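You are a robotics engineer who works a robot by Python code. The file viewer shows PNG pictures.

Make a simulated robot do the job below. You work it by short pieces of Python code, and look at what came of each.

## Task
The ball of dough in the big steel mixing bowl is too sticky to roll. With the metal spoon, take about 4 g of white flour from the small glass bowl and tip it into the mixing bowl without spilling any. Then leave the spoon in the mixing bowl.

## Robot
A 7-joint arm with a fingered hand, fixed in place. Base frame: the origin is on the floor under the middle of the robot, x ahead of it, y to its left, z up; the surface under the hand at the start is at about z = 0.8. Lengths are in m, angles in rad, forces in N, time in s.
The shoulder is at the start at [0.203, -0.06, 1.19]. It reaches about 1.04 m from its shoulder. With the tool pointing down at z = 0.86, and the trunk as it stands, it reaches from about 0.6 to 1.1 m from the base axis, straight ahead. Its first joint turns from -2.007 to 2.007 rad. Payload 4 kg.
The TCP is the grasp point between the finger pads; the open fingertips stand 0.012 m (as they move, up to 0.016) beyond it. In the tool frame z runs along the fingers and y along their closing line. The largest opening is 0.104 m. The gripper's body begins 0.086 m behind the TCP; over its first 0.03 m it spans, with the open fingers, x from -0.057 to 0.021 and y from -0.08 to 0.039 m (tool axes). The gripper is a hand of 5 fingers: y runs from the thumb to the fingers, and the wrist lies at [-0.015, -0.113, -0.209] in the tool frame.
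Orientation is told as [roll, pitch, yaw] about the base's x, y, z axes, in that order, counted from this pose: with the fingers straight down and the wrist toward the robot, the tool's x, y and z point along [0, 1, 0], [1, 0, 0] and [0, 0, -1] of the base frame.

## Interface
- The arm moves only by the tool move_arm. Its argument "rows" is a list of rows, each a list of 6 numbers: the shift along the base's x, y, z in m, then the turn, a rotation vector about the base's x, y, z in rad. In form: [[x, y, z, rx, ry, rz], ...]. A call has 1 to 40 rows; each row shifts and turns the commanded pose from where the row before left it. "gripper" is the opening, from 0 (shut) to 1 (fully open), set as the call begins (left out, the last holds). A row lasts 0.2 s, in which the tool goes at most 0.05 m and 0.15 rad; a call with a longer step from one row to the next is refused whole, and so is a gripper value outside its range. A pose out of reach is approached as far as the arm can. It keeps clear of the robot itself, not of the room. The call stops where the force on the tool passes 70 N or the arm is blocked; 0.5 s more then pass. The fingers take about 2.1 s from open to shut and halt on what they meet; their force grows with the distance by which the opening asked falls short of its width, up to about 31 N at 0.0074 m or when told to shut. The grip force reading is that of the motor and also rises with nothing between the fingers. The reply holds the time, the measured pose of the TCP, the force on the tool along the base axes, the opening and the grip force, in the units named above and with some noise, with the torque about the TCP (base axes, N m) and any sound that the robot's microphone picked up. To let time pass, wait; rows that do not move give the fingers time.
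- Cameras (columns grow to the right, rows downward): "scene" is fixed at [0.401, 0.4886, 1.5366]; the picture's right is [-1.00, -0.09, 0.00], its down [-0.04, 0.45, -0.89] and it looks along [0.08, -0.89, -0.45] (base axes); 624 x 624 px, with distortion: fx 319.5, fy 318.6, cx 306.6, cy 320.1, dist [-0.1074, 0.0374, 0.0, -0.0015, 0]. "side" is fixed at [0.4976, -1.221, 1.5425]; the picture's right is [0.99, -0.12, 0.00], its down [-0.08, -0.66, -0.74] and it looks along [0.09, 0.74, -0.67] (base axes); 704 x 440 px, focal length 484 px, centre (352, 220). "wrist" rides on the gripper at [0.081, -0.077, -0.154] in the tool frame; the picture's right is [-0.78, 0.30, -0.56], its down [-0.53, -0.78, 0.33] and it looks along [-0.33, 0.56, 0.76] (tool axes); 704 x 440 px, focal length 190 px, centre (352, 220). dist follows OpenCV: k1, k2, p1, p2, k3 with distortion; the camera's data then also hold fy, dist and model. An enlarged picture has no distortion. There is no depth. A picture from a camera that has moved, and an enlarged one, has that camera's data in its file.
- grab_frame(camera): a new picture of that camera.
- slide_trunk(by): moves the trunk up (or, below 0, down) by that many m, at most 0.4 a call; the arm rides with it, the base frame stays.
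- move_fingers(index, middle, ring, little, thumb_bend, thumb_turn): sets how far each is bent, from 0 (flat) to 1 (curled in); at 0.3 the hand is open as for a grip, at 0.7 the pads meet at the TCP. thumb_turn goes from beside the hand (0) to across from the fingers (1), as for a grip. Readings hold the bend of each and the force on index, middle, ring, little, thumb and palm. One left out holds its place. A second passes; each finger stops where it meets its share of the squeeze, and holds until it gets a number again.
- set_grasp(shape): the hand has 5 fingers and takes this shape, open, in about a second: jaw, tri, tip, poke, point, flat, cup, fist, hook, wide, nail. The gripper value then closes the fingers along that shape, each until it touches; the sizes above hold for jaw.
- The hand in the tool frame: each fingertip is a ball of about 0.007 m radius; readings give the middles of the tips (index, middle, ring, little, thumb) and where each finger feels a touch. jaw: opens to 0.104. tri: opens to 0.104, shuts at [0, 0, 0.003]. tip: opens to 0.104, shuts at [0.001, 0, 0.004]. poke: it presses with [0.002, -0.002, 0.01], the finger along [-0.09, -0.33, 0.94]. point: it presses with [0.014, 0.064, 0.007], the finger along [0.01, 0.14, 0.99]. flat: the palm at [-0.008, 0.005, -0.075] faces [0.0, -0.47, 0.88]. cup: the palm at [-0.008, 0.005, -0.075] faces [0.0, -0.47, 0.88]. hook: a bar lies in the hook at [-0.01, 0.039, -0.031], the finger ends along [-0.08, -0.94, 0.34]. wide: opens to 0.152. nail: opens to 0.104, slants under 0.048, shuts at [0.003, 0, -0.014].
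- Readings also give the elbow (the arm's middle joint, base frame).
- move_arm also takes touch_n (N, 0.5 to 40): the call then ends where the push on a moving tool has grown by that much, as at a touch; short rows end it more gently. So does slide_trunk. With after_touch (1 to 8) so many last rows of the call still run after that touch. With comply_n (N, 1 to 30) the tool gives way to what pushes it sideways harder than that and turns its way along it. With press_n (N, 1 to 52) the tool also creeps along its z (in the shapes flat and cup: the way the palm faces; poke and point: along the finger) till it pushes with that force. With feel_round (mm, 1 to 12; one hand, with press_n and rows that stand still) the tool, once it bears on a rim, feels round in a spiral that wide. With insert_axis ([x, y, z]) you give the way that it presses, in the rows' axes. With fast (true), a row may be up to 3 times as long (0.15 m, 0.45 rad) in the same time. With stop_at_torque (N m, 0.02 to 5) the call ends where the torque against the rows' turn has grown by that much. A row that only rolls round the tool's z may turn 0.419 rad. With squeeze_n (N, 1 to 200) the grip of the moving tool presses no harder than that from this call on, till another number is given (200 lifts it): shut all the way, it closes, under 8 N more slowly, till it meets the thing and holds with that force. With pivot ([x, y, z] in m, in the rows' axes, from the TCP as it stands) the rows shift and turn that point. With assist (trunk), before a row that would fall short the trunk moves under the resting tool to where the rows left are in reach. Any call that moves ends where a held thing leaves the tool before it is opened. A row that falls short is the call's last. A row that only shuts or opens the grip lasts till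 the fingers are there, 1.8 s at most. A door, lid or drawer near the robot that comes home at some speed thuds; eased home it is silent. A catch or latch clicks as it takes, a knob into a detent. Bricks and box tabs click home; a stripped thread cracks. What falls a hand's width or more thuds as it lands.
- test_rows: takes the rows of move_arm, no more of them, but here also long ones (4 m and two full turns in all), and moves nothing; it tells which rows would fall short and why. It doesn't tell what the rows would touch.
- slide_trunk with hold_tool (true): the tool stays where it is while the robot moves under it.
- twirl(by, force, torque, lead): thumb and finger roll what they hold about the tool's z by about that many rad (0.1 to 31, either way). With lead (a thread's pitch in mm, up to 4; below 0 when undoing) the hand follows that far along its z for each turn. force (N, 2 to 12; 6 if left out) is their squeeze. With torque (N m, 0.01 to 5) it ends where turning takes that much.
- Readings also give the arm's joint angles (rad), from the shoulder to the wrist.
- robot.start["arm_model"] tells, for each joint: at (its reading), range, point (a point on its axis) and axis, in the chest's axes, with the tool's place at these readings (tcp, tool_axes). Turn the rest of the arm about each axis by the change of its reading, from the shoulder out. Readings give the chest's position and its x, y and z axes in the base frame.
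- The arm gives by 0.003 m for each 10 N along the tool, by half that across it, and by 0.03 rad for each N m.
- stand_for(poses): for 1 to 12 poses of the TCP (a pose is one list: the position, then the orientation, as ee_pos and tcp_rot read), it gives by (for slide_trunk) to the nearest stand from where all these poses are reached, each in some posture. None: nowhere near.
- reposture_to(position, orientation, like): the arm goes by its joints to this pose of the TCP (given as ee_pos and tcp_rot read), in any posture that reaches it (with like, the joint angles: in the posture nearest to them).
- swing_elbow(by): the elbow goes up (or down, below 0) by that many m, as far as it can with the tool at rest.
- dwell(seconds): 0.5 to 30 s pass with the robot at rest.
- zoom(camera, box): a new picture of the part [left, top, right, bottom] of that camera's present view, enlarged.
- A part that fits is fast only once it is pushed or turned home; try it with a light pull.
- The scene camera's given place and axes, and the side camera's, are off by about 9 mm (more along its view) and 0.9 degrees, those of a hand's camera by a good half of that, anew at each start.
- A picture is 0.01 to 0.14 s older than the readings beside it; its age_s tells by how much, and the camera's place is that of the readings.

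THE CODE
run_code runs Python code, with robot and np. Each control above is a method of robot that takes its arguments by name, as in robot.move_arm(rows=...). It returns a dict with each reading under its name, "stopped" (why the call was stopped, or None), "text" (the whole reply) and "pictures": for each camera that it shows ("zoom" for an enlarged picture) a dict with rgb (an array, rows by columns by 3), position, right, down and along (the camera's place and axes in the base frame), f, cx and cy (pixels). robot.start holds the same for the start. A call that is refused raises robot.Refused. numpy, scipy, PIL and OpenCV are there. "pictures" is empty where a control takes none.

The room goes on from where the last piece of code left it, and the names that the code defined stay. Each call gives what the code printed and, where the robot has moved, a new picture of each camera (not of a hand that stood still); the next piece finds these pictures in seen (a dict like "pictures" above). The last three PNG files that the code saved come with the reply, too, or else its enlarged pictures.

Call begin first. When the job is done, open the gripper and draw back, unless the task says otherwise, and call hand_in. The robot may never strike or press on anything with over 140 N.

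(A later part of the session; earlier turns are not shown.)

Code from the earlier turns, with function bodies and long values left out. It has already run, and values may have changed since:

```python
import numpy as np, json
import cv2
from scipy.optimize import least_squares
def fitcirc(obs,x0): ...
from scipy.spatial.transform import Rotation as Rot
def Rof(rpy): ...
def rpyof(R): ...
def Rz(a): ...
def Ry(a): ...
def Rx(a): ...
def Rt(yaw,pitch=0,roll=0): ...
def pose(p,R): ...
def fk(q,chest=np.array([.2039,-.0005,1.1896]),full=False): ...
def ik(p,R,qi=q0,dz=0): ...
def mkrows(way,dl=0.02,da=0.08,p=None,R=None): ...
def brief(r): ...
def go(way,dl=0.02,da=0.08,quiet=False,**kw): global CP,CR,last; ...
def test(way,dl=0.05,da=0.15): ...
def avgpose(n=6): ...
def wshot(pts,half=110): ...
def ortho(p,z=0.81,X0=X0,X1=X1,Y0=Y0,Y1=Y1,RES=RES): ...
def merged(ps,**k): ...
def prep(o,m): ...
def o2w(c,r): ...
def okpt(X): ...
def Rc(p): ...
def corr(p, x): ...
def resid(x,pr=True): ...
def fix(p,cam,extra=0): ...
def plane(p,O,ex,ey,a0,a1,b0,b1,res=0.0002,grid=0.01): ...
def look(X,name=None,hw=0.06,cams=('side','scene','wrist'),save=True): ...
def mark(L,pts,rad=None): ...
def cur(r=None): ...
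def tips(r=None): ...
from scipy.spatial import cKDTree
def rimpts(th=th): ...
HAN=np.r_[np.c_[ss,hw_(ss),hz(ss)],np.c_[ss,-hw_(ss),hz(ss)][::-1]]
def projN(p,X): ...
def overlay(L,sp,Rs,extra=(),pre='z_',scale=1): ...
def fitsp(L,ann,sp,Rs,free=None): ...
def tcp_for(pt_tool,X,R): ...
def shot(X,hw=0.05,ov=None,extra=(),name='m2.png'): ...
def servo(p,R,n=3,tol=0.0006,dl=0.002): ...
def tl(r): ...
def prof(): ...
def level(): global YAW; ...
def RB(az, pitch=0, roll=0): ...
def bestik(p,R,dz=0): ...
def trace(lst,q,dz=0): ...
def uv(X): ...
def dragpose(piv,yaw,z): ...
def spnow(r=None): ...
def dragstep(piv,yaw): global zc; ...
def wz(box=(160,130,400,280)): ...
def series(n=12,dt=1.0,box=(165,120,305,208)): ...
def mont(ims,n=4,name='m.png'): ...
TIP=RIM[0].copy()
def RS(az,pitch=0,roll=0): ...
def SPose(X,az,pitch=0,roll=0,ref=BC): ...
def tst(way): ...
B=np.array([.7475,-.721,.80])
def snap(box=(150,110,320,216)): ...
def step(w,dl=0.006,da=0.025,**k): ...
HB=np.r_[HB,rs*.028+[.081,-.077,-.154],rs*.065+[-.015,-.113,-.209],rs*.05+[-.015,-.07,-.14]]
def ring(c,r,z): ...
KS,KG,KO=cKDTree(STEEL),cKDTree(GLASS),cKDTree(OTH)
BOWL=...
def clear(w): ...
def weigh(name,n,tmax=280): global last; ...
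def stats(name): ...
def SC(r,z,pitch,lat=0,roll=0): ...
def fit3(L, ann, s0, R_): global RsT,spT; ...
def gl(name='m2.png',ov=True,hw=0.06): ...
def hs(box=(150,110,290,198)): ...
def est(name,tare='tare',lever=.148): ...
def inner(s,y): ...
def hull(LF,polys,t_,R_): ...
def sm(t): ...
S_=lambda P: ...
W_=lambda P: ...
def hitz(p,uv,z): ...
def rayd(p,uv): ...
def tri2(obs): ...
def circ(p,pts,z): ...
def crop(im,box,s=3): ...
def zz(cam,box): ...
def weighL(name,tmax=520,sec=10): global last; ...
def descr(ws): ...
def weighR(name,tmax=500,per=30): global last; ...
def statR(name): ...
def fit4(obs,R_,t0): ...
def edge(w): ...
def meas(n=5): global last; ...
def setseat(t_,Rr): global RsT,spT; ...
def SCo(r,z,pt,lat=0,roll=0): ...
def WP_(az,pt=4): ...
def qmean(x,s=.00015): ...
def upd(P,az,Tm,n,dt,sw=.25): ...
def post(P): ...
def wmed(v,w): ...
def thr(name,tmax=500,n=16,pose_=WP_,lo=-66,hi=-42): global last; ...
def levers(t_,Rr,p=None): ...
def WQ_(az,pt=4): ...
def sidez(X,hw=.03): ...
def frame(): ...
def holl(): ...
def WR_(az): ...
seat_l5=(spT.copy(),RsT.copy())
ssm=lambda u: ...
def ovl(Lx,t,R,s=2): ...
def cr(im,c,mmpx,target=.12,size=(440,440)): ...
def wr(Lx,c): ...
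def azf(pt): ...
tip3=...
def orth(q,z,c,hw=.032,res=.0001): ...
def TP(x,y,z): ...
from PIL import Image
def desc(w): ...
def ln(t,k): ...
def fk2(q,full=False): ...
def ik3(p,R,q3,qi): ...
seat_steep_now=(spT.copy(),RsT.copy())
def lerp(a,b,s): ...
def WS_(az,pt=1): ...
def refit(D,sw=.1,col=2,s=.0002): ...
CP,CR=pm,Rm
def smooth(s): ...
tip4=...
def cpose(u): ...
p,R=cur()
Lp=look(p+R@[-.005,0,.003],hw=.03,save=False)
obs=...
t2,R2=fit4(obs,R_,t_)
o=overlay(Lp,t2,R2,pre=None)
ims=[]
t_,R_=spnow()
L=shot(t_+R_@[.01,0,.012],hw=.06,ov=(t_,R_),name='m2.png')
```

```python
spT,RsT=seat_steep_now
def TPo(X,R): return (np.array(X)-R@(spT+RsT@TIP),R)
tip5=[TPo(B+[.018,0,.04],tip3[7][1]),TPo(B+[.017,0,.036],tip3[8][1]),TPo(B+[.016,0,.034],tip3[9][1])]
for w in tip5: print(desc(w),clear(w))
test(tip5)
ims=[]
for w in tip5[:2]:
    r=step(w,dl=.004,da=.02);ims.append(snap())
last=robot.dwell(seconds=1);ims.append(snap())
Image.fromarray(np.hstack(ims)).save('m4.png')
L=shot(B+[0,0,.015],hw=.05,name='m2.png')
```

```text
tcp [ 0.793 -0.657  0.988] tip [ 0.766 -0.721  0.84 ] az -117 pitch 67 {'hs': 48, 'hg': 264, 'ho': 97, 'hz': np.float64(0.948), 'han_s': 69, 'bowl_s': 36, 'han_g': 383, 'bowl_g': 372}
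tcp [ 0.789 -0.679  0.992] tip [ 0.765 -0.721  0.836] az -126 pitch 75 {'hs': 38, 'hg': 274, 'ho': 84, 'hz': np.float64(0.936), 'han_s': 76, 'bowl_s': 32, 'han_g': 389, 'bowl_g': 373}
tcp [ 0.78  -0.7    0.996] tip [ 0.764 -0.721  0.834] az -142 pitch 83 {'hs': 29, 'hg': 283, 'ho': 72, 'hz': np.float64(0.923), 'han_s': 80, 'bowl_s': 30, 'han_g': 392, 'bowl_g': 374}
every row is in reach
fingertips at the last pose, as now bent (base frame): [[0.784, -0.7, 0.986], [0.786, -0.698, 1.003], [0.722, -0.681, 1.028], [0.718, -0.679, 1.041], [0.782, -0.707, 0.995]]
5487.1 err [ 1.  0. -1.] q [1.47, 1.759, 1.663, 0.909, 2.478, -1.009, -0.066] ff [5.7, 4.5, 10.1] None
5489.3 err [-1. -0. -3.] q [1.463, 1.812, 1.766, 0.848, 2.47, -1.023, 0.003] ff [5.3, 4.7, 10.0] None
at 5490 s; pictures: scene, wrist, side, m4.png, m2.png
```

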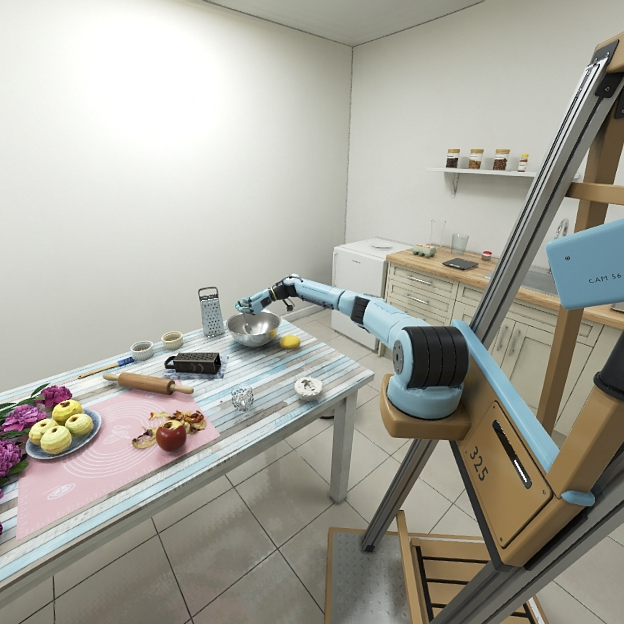

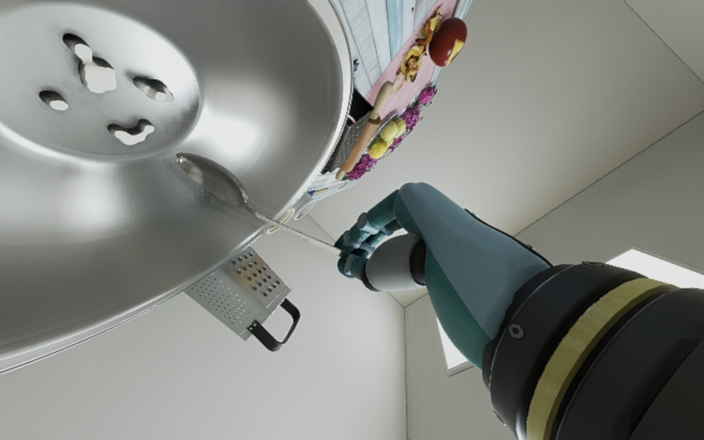

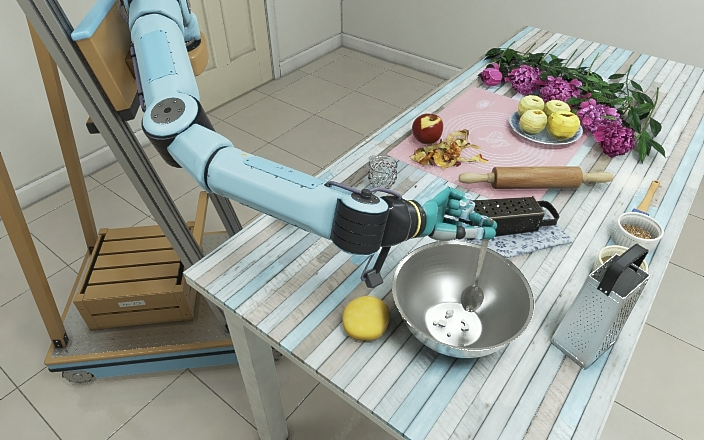

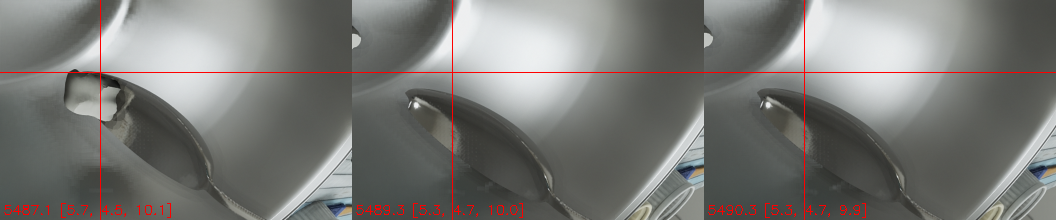

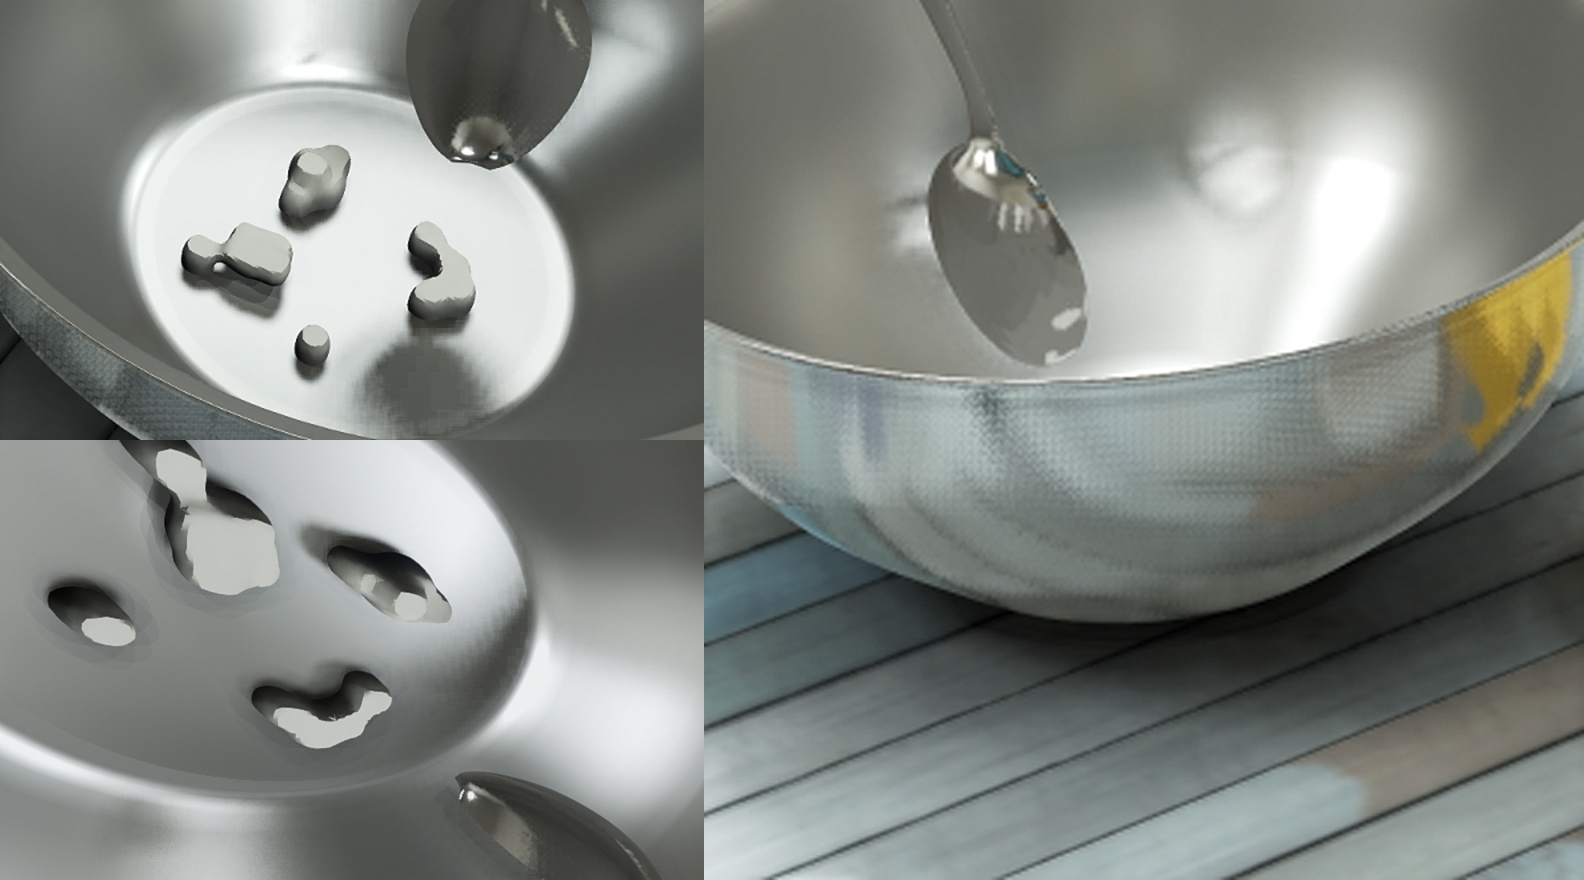

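```python
LF2=L
for nm,uv_ in dict(cluster=(315,178),slab=(258,252),att=(198,253),single=(312,343),ch1=(425,240),ch2=(455,275),ch3=(425,300)).items():
    print(nm,((hitz(L['side'],uv_,.808)-B)*1e3).round(0))
PS=KS.data-B;rr=np.hypot(PS[:,0],PS[:,1]);print(len(PS),len(HAN),len(BOWL),len(HB))
pr=np.unique(np.c_[rr,PS[:,2]].round(4),axis=0);print(pr[::max(1,len(pr)//25)].tolist())
print(HAN[::max(1,len(HAN)//24)].round(4).tolist())
print('bowl',BOWL.min(0),BOWL.max(0))
print('HB',HB.min(0),HB.max(0))
```

```text
cluster [-4. 19.  8.]
slab [-22.   0.   8.]
att [-36.   2.   8.]
single [-17. -25.   8.]
ch1 [17. -1.  8.]
ch2 [ 21. -11.   8.]
ch3 [ 12. -17.   8.]
960 260 164 1142
[[0.02, 0.004], [0.045, 0.005], [0.065, 0.017], [0.082, 0.035], [0.095, 0.055], [0.105, 0.075], [0.11, 0.095], [0.12, 0.101]]
[[0.061, 0.0035, 0.0153], [0.0707, 0.0024, 0.0163], [0.0805, 0.0024, 0.0162], [0.0902, 0.0027, 0.0151], [0.0999, 0.0032, 0.0132], [0.1096, 0.0037, 0.0112], [0.1194, 0.0043, 0.009], [0.1291, 0.0049, 0.007], [0.1388, 0.0053, 0.0053], [0.1486, 0.0057, 0.004], [0.1583, 0.0059, 0.0028], [0.168, 0.006, 0.002], [0.1777, 0.0058, 0.0024], [0.1865, -0.0003, 0.0036], [0.1768, -0.0059, 0.0023], [0.167, -0.006, 0.0021], [0.1573, -0.0059, 0.0029], [0.1476, -0.0056, 0.0041], [0.1379, -0.0053, 0.0055], [0.1281, -0.0048, 0.0071], [0.1184, -0.0043, 0.0092], [0.1087, -0.0037, 0.0115], [0.0989, -0.0031, 0.0134], [0.0892, -0.0026, 0.0152], [0.0795, -0.0024, 0.0162], [0.0698, -0.0024, 0.0163]]
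bowl [ 0.     -0.0198  0.001 ] [0.061  0.0198 0.0152]
HB [-0.0789 -0.1741 -0.2731] [0.1085 0.044  0.013 ]
at 5490 s; pictures: none, as the robot has not moved
```

```python
prf=np.array([[0,.0035],[.045,.004],[.055,.009],[.065,.017],[.082,.035],[.095,.055],[.105,.075],[.110,.095],[.113,.100],[.120,.101]])
tt=np.r_[0,np.cumsum(np.linalg.norm(np.diff(prf,axis=0),axis=1))];ts=np.arange(0,tt[-1],.001)
prf2=np.c_[np.interp(ts,tt,prf[:,0]),np.interp(ts,tt,prf[:,1])];K2=cKDTree(prf2)
def sdist(P):
    Q=np.c_[np.hypot(P[:,0]-B[0],P[:,1]-B[1]),P[:,2]-B[2]];d,_=K2.query(Q)
    below=(Q[:,0]<.12)&(Q[:,1]<np.interp(Q[:,0],prf[:,0],prf[:,1]));return np.where(below,-d,d)
def hdist(P):
    Q=np.c_[np.hypot(P[:,0]-B[0],P[:,1]-B[1]),P[:,2]-B[2]];return K2.query(Q)[0]
def spts(w):
    p,R=w;return p+(spT+BOWL@RsT.T)@R.T,p+(spT+HAN@RsT.T)@R.T,p+HB@R.T
def rest_pose(az,pt,gap_h=0.,gap_b=0.,roll=0):
    d=np.array([np.cos(np.radians(az)),np.sin(np.radians(az)),0])
    def mk(x): return SPose(B-d*x[0]+[0,0,x[1]],az,pt,roll,ref=TIP)
    def f(x):
        a,b,_=spts(mk(x));sb=sdist(b)
        # signed height of the handle over the rim
        rb=np.hypot(b[:,0]-B[0],b[:,1]-B[1]);ax=-(d*np.cos(np.radians(pt))-np.array([0,0,1])*np.sin(np.radians(pt)));n=d*np.sin(np.radians(pt))+np.array([0,0,1])*np.cos(np.radians(pt))
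        rp=B-d*.1125+[0,0,.0995];u=(b-rp)@ax;k=np.abs(u).argsort()[:4]
        return [sdist(a).min()-gap_b,((b[k]-rp)@n).mean()-.001-gap_h]
    s=least_squares(f,[.03,.006],x_scale=.01,diff_step=.02);return mk(s.x),s.x,s.fun
GB=np.array([[x,y,z] for x in np.arange(.82,1.0,.01) for y in np.arange(-.55,-.44,.01) for z in (.85,.875)]);KGr=cKDTree(GB)
for az in (-100,-115,-125):
  for pt in (44,48,52,56,60):
    w,x,fu=rest_pose(az,pt);a,b,h=spts(w)
    k=np.abs(np.hypot(b[:,0]-B[0],b[:,1]-B[1])-.1135).argmin()
    print(az,pt,'tip r,z',(x*1e3).round(0),np.round(np.array(fu)*1e3,1),'s_rim',HAN[k,0].round(3),'hand-bowl',round(hdist(h).min()*1e3),'hand-grater',int(KGr.query(h)[0].min()*1e3),'han',round(sdist(b).min()*1e3,1),clear(w)['ho'],clear(w)['hz'],w[0].round(3))
```

```text
-100 44 tip r,z [-9.  4.] [ 0.5 -0.8] s_rim 0.155 hand-bowl 1 hand-grater 48 han 0.2 57 0.862 [ 0.765 -0.604  0.907]
-100 48 tip r,z [6. 4.] [-0.1  0. ] s_rim 0.145 hand-bowl 2 hand-grater 49 han 1.1 57 0.871 [ 0.766 -0.597  0.916]
-100 52 tip r,z [22.  4.] [ 0.2 -0. ] s_rim 0.134 hand-bowl 7 hand-grater 51 han 1.0 57 0.88 [ 0.768 -0.589  0.924]
-100 56 tip r,z [35.  4.] [-0.2  0.1] s_rim 0.125 hand-bowl 15 hand-grater 52 han 1.1 57 0.888 [ 0.768 -0.585  0.931]
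-100 60 tip r,z [46.  5.] [-1.9  1.9] s_rim 0.119 hand-bowl 21 hand-grater 54 han 2.9 57 0.898 [ 0.769 -0.583  0.94 ]
-115 44 tip r,z [-9.  4.] [ 0.5 -0.8] s_rim 0.155 hand-bowl 1 hand-grater 39 han 0.2 66 0.862 [ 0.795 -0.613  0.907]
-115 48 tip r,z [6. 4.] [-0.1  0. ] s_rim 0.145 hand-bowl 2 hand-grater 40 han 1.1 68 0.871 [ 0.798 -0.606  0.916]
-115 52 tip r,z [22.  4.] [ 0.2 -0. ] s_rim 0.134 hand-bowl 7 hand-grater 41 han 1.0 70 0.88 [ 0.801 -0.599  0.924]
-115 56 tip r,z [35.  4.] [-0.2  0.1] s_rim 0.125 hand-bowl 15 hand-grater 42 han 1.1 70 0.888 [ 0.803 -0.595  0.931]
-115 60 tip r,z [46.  5.] [-1.9  1.9] s_rim 0.119 hand-bowl 21 hand-grater 45 han 2.9 71 0.898 [ 0.804 -0.593  0.94 ]
-125 44 tip r,z [-9.  4.] [ 0.5 -0.8] s_rim 0.155 hand-bowl 1 hand-grater 24 han 0.2 75 0.862 [ 0.813 -0.623  0.907]
-125 48 tip r,z [6. 4.] [-0.1  0. ] s_rim 0.145 hand-bowl 2 hand-grater 27 han 1.1 77 0.871 [ 0.817 -0.616  0.916]
-125 52 tip r,z [22.  4.] [ 0.2 -0. ] s_rim 0.134 hand-bowl 7 hand-grater 29 han 1.0 81 0.88 [ 0.821 -0.61   0.924]
-125 56 tip r,z [35.  4.] [-0.2  0.1] s_rim 0.125 hand-bowl 15 hand-grater 30 han 1.1 82 0.888 [ 0.824 -0.606  0.931]
-125 60 tip r,z [46.  5.] [-1.9  1.9] s_rim 0.119 hand-bowl 21 hand-grater 32 han 2.9 84 0.898 [ 0.825 -0.605  0.94 ]
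at 5490 s; pictures: none, as the robot has not moved
```

```python
wf,xf,_=rest_pose(-113,55);print(xf,desc(wf))
wa=(wf[0]+[0,0,.018],wf[1])
mid=lerp((CP,CR),wa,.5);mid=(mid[0]+[0,0,.012],mid[1])
for s in np.linspace(0,1,5):
    for w in (lerp((CP,CR),mid,s),lerp(mid,wa,s)):
        a,b,h=spts(w);print(round(sdist(a).min()*1e3),round(sdist(b).min()*1e3),round(hdist(h).min()*1e3),clear(w)['ho'],end=' | ')
print();test([mid,wa])
step(mid,dl=.004,da=.02);step(wa,dl=.003,da=.02)
pm,Rm=meas(4);print('err',(pm-CP).round(4),np.degrees(Rot.from_matrix(Rm@CR.T).as_rotvec()).round(2))
t_,R_=spnow();L=shot(t_+R_@[.08,0,.008],hw=.085,ov=(t_,R_),name='m2.png')
```

```text
[0.0323 0.004 ] tcp [ 0.798 -0.593  0.93 ] tip [ 0.76  -0.691  0.804] az -113 pitch 53
32 76 38 84 | 34 57 43 90 | 32 74 40 85 | 30 47 35 88 | 33 69 42 86 | 26 36 31 86 | 33 63 44 88 | 22 25 27 85 | 34 57 43 90 | 18 15 26 86 | 
every row is in reach
fingertips at the last pose, as now bent (base frame): [[0.799, -0.598, 0.938], [0.805, -0.587, 0.952], [0.744, -0.56, 0.976], [0.741, -0.552, 0.986], [0.8, -0.598, 0.951]]
5493.3 err [-1.  1. -0.] q [1.562, 1.791, 1.648, 1.161, 2.314, -0.791, 0.073] ff [5.6, 4.4, 9.9] None
5497.5 err [-2.  1. -1.] q [1.606, 1.747, 1.489, 1.375, 2.135, -0.56, 0.159] ff [6.0, 4.4, 10.0] None
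err [-0.0014  0.0006 -0.0007] [-0.31  0.17  0.23]
at 5500 s; pictures: scene, wrist, side, m2.png
```

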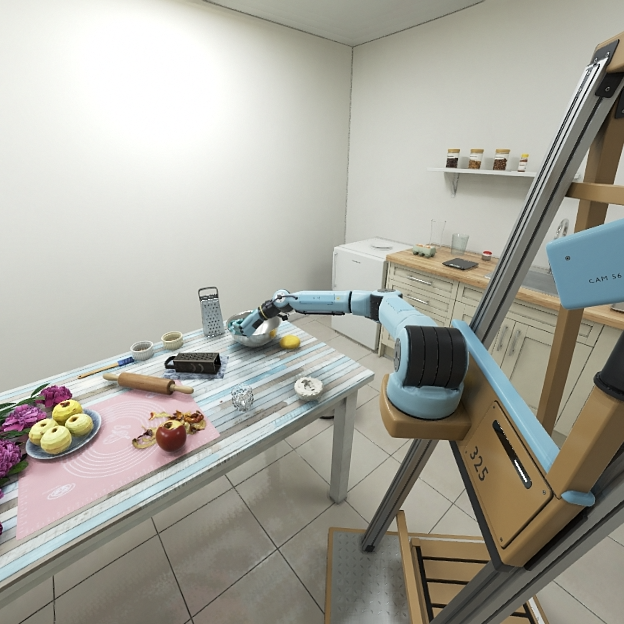

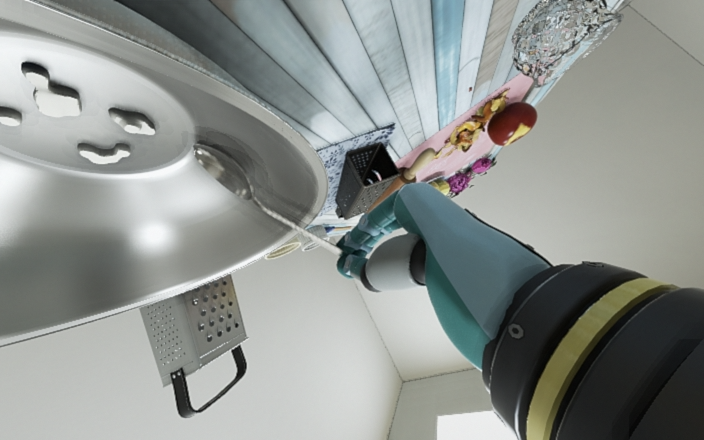

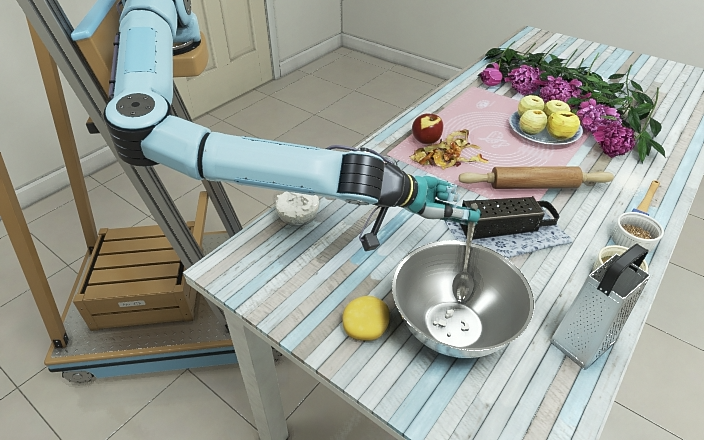

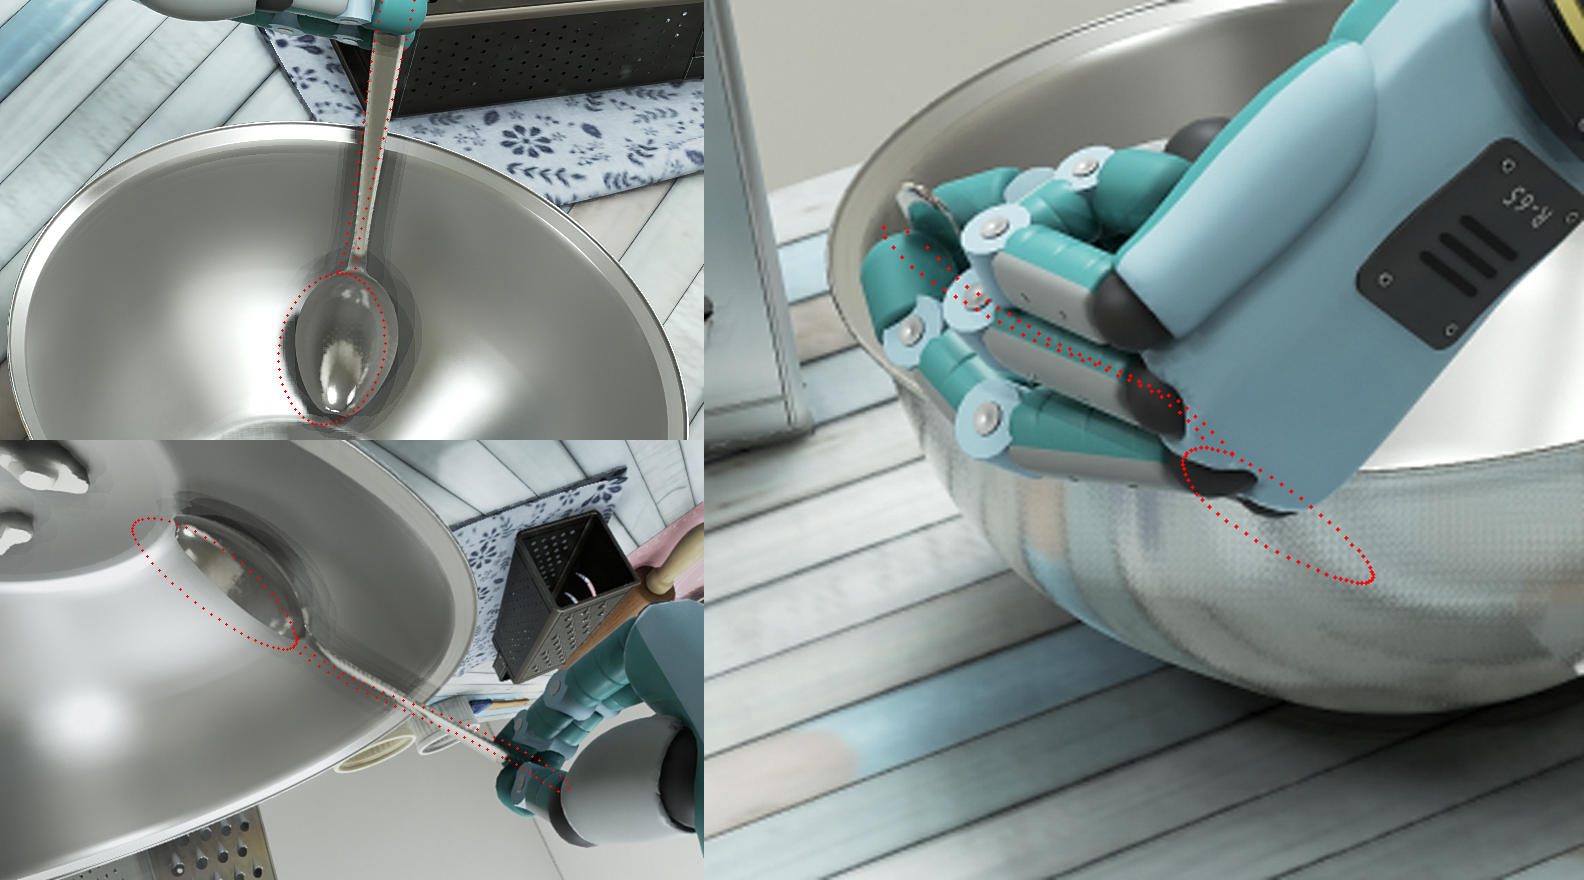

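```python
spT,RsT=seat_l5;t_,R_=spnow()
obs=[(L['side'],dict(tip=(336,416),rim=[(296,340),(303,385),(398,335),(385,378),(310,297),(388,297)],neck=(357,271),han=[(375,45),(402,45)])),
     (L['wrist'],dict(tip=W_([(177,526)])[0],rim=W_([(198,570),(240,612),(285,640)]))),
     (L['scene'],dict(end=S_([(908,187)])[0]))]
t2,R2=fit4(obs,R_,t_);setseat(t2,R2);seat_p=(spT.copy(),RsT.copy())
o=overlay(L,t2,R2,pre=None);Image.fromarray(np.hstack([np.vstack([o['side'],o['wrist']]),cv2.resize(o['scene'],(880,880))])).save('m2.png')
print(desc((CP,CR)));a,b,h=spts((pm,Rm));print(round(sdist(a).min()*1e3),round(sdist(b).min()*1e3),round(hdist(h).min()*1e3))
wf,xf,fu=rest_pose(-113,55,gap_h=.002);print(xf,fu,desc(wf));a,b,h=spts(wf);print(round(sdist(a).min()*1e3),round(sdist(b).min()*1e3),round(hdist(h).min()*1e3))
print(np.degrees(Rot.from_matrix(wf[1]@CR.T).as_rotvec()),wf[0]-CP)
```

```text
rms 0.61
[0.1573 0.0313 0.0216] [[-0.975, 0.085, 0.205], [-0.189, 0.166, -0.968], [-0.116, -0.983, -0.146]]
az,pitch,roll [-107.7   61.5   -6.3]
index [152.7   0.3   2.6]
middle [169.6  -1.    0.7]
thumb [161.9  -0.2   2.8]
tcp [ 0.798 -0.593  0.948] tip [ 0.771 -0.682  0.814] az -108 pitch 59
6 13 26
[0.0298 0.0039] [ 0.0002 -0.0003] tcp [ 0.799 -0.594  0.926] tip [ 0.759 -0.694  0.804] az -113 pitch 53
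0 3 10
[-5.1039  5.753   0.2134] [ 0.0003 -0.0004 -0.022 ]
at 5500 s; pictures: m2.png
```

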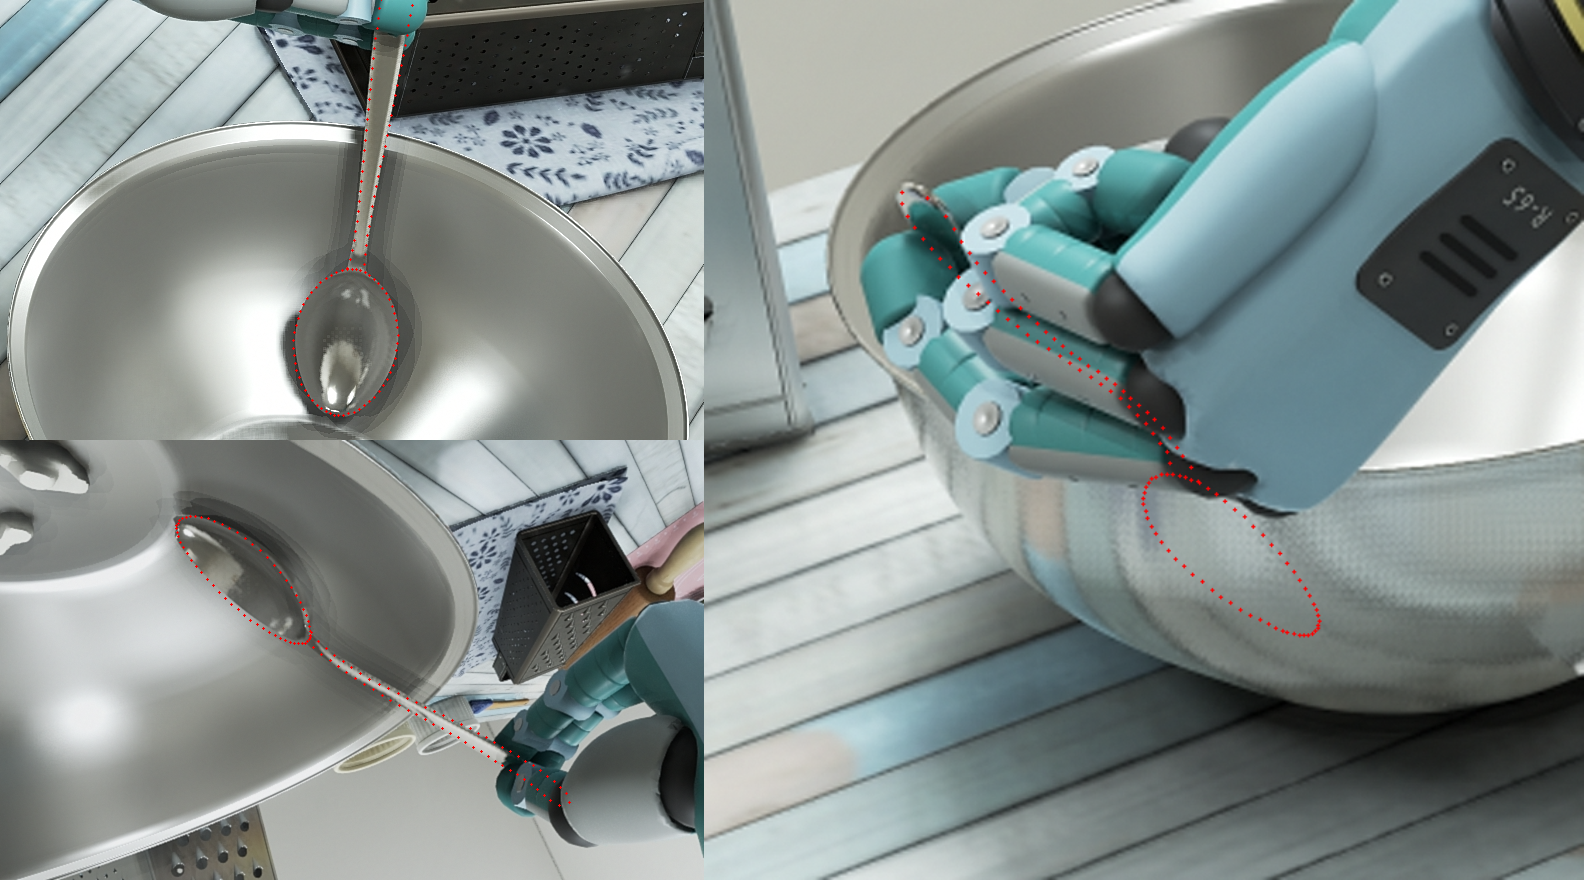

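```python
wf,xf,fu=rest_pose(-113,56,gap_h=.002);print(xf,desc(wf))
E=pm-CP
ims=[]
def snap2():
    return snap(box=(165,120,325,220))
for dz in (.014,.008,.005,.003,.001):
    w=(wf[0]+[0,0,dz]-E,wf[1]);r=step(w,dl=.0015 if dz<.01 else .003,da=.015)
    last=robot.dwell(seconds=1);a,b,h=spts(cur());print('  ',dz,round(sdist(a).min()*1e3,1),round(sdist(b).min()*1e3,1),round(hdist(h).min()*1e3),last['mean force'],last['finger forces']);ims.append(snap2())
    if r['stopped'] or last['mean force'][2]>.6: break
while len(ims)%3: ims.append(ims[-1]*0)
Image.fromarray(np.vstack([np.hstack(ims[i:i+3]) for i in range(0,len(ims),3)])).save('m4.png')
t_,R_=spnow();L=shot(t_+R_@[.075,0,.008],hw=.085,ov=(t_,R_),name='m2.png')
```

```text
[0.0327 0.0039] tcp [ 0.799 -0.593  0.927] tip [ 0.76  -0.691  0.804] az -113 pitch 54
5501.8 err [-2.  1.  0.] q [1.574, 1.662, 1.407, 1.384, 2.075, -0.541, 0.244] ff [6.6, 4.0, 10.4] None
   0.014 15.2 14.2 20 [0.08, 0.15, -0.31] [6.1, 3.8, 0.0, 0.0, 9.7, 0.0]
5503.9 err [-1.  0.  0.] q [1.574, 1.669, 1.405, 1.379, 2.073, -0.539, 0.237] ff [6.3, 3.6, 9.7] None
   0.008 7.9 8.5 16 [-0.05, -0.07, -0.56] [6.2, 3.6, 0.1, 0.0, 9.7, 0.1]
5505.7 err [-1. -0. -0.] q [1.574, 1.674, 1.403, 1.377, 2.072, -0.538, 0.234] ff [6.5, 3.7, 10.2] None
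   0.005 5.8 7.5 14 [0.27, -0.06, -0.63] [6.5, 3.9, 0.0, 0.0, 10.2, 0.0]
5507.4 err [-1.  1. -0.] q [1.573, 1.677, 1.403, 1.375, 2.072, -0.538, 0.232] ff [6.5, 4.0, 10.2] None
   0.003 3.7 5.5 14 [-0.04, 0.21, -0.12] [6.8, 3.8, 0.0, 0.1, 10.4, 0.0]
5509.2 err [-2.  1. -1.] q [1.573, 1.682, 1.401, 1.374, 2.07, -0.536, 0.229] ff [6.5, 4.7, 10.9] None
   0.001 1.0 3.4 12 [-0.2, 0.06, -0.32] [6.5, 4.7, 0.0, 0.1, 10.9, 0.0]
at 5510 s; pictures: scene, wrist, side, m4.png, m2.png
```

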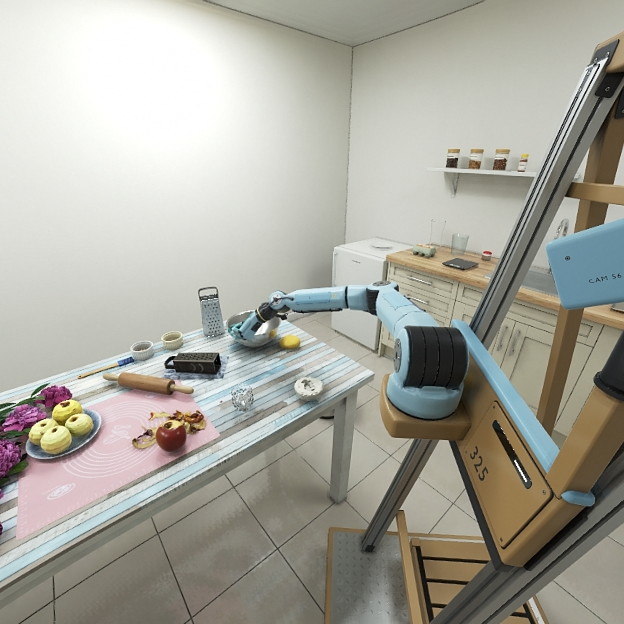

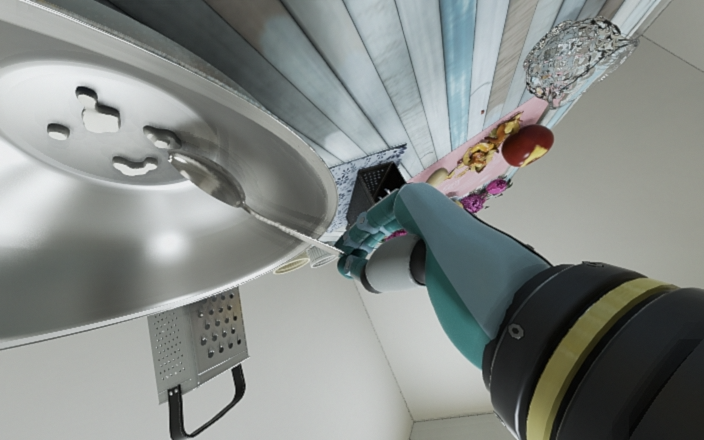

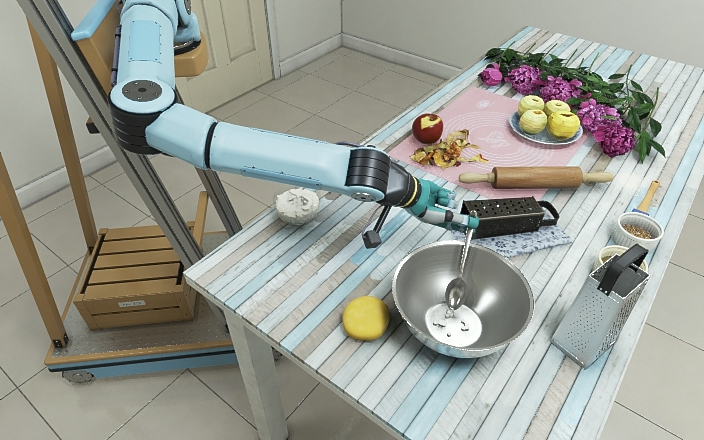

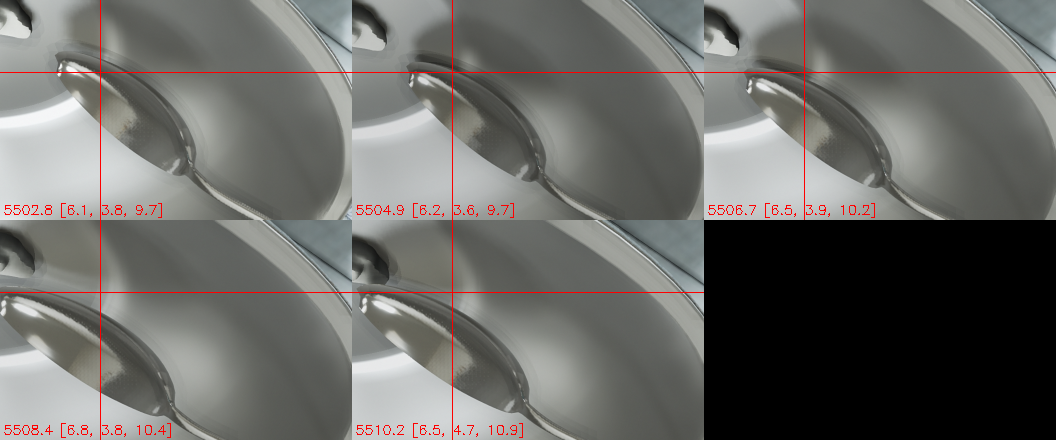

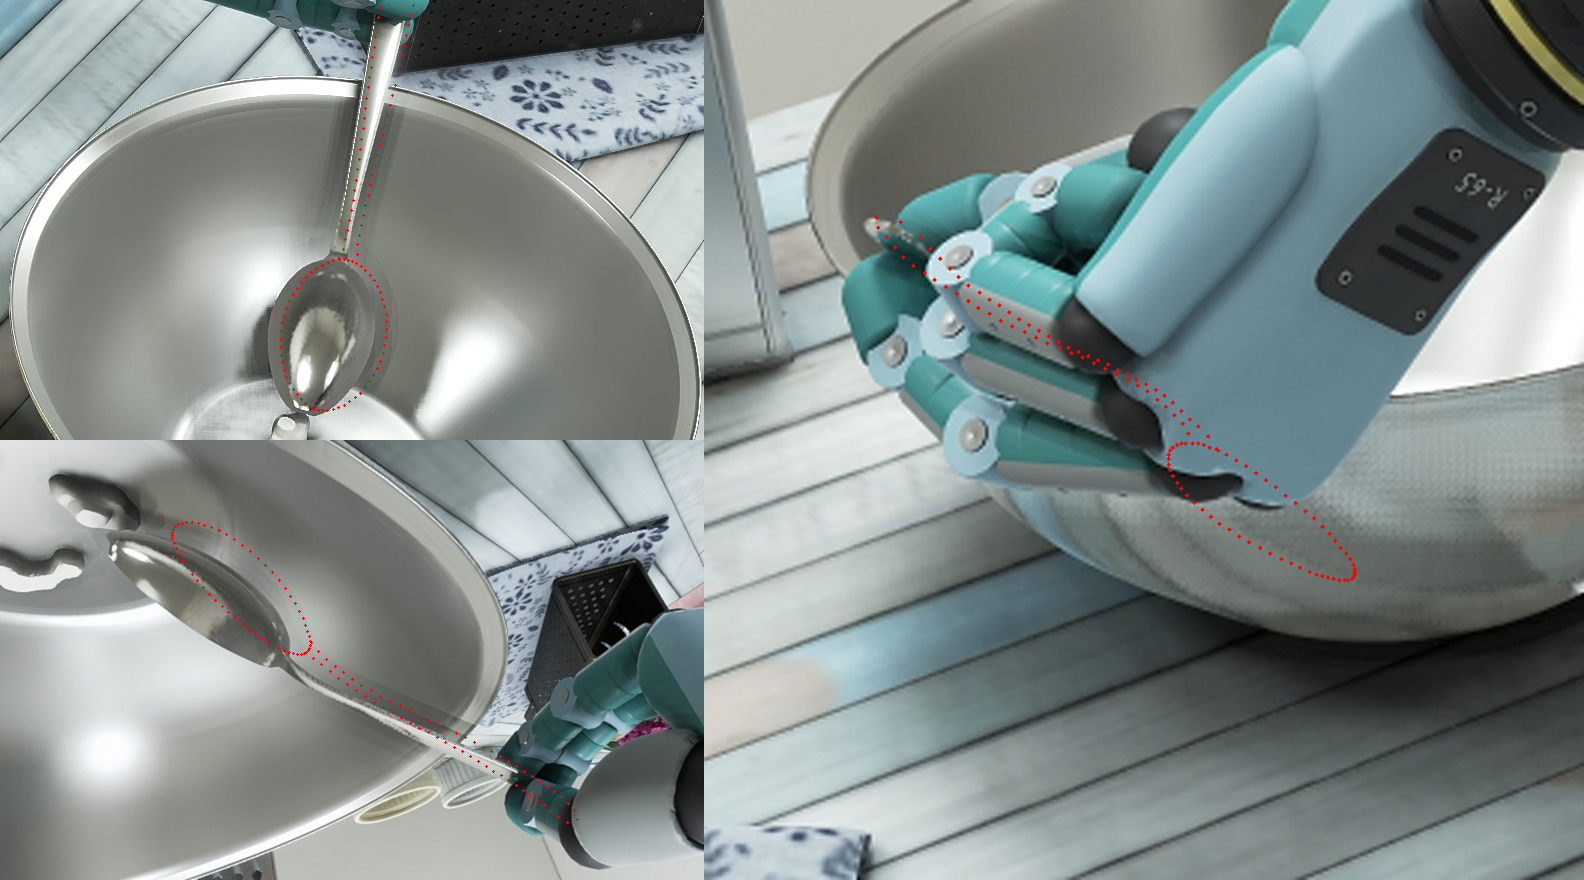

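```python
ims=[]
def snap3(): return cv2.resize(wz((120,100,400,275))['rgb'],(528,330),interpolation=cv2.INTER_AREA)
for g,sq in ((0,4),(.05,None),(.10,None),(.17,None)):
    kw=dict(gripper=g)
    if sq: kw['squeeze_n']=sq
    last=robot.move_arm(rows=[[0]*6]*4,**kw);brief(last);ims.append(snap3())
    if last['stopped']: break
while len(ims)%2: ims.append(ims[-1]*0)
Image.fromarray(np.vstack([np.hstack(ims[i:i+2]) for i in range(0,len(ims),2)])).save('m4.png')
L=shot(B+[.02,.055,.06],hw=.1,name='m2.png')
```

```text
t 5511.6 pos [0.798, -0.5928, 0.9281] rot [-1.307, 0.816, 1.413] F [0.07, 0.1, -0.72] T [0.04, -0.01, 0.02] w 0.0001 ff [3.6, 1.0, 0.0, 0.0, 3.9, 0.1] stopped None
   > touch: [[0.0085, -0.0019, 0.0042], [-0.0084, -0.0026, 0.0044], -, -, [0.0007, -0.0049, 0.0023]]
   > joints allow a turn about the tool's z of: [0.873, -0.524]
t 5513.9 pos [0.798, -0.5929, 0.9281] rot [-1.307, 0.816, 1.413] F [-0.14, -0.06, -0.28] T [0.03, -0.01, -0.01] w 0.0042 ff [0.0, 0.0, 0.0, 0.0, 0.0, 0.0] stopped None
   > joints allow a turn about the tool's z of: [0.873, -0.524]
t 5515.1 pos [0.798, -0.5929, 0.9281] rot [-1.307, 0.816, 1.413] F [0.17, -0.05, -0.15] T [0.02, 0.05, 0.03] w 0.0093 ff [0.1, 0.1, 0.0, 0.1, 0.1, 0.1] stopped None
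   > joints allow a turn about the tool's z of: [0.873, -0.524]
t 5516.3 pos [0.798, -0.5929, 0.9281] rot [-1.307, 0.816, 1.413] F [0.03, -0.07, -0.05] T [0.0, 0.02, -0.03] w 0.0163 ff [0.0, 0.0, 0.1, 0.1, 0.0, 0.1] stopped None
   > joints allow a turn about the tool's z of: [0.873, -0.524]
at 5516 s; pictures: scene, wrist, side, m4.png, m2.png
```

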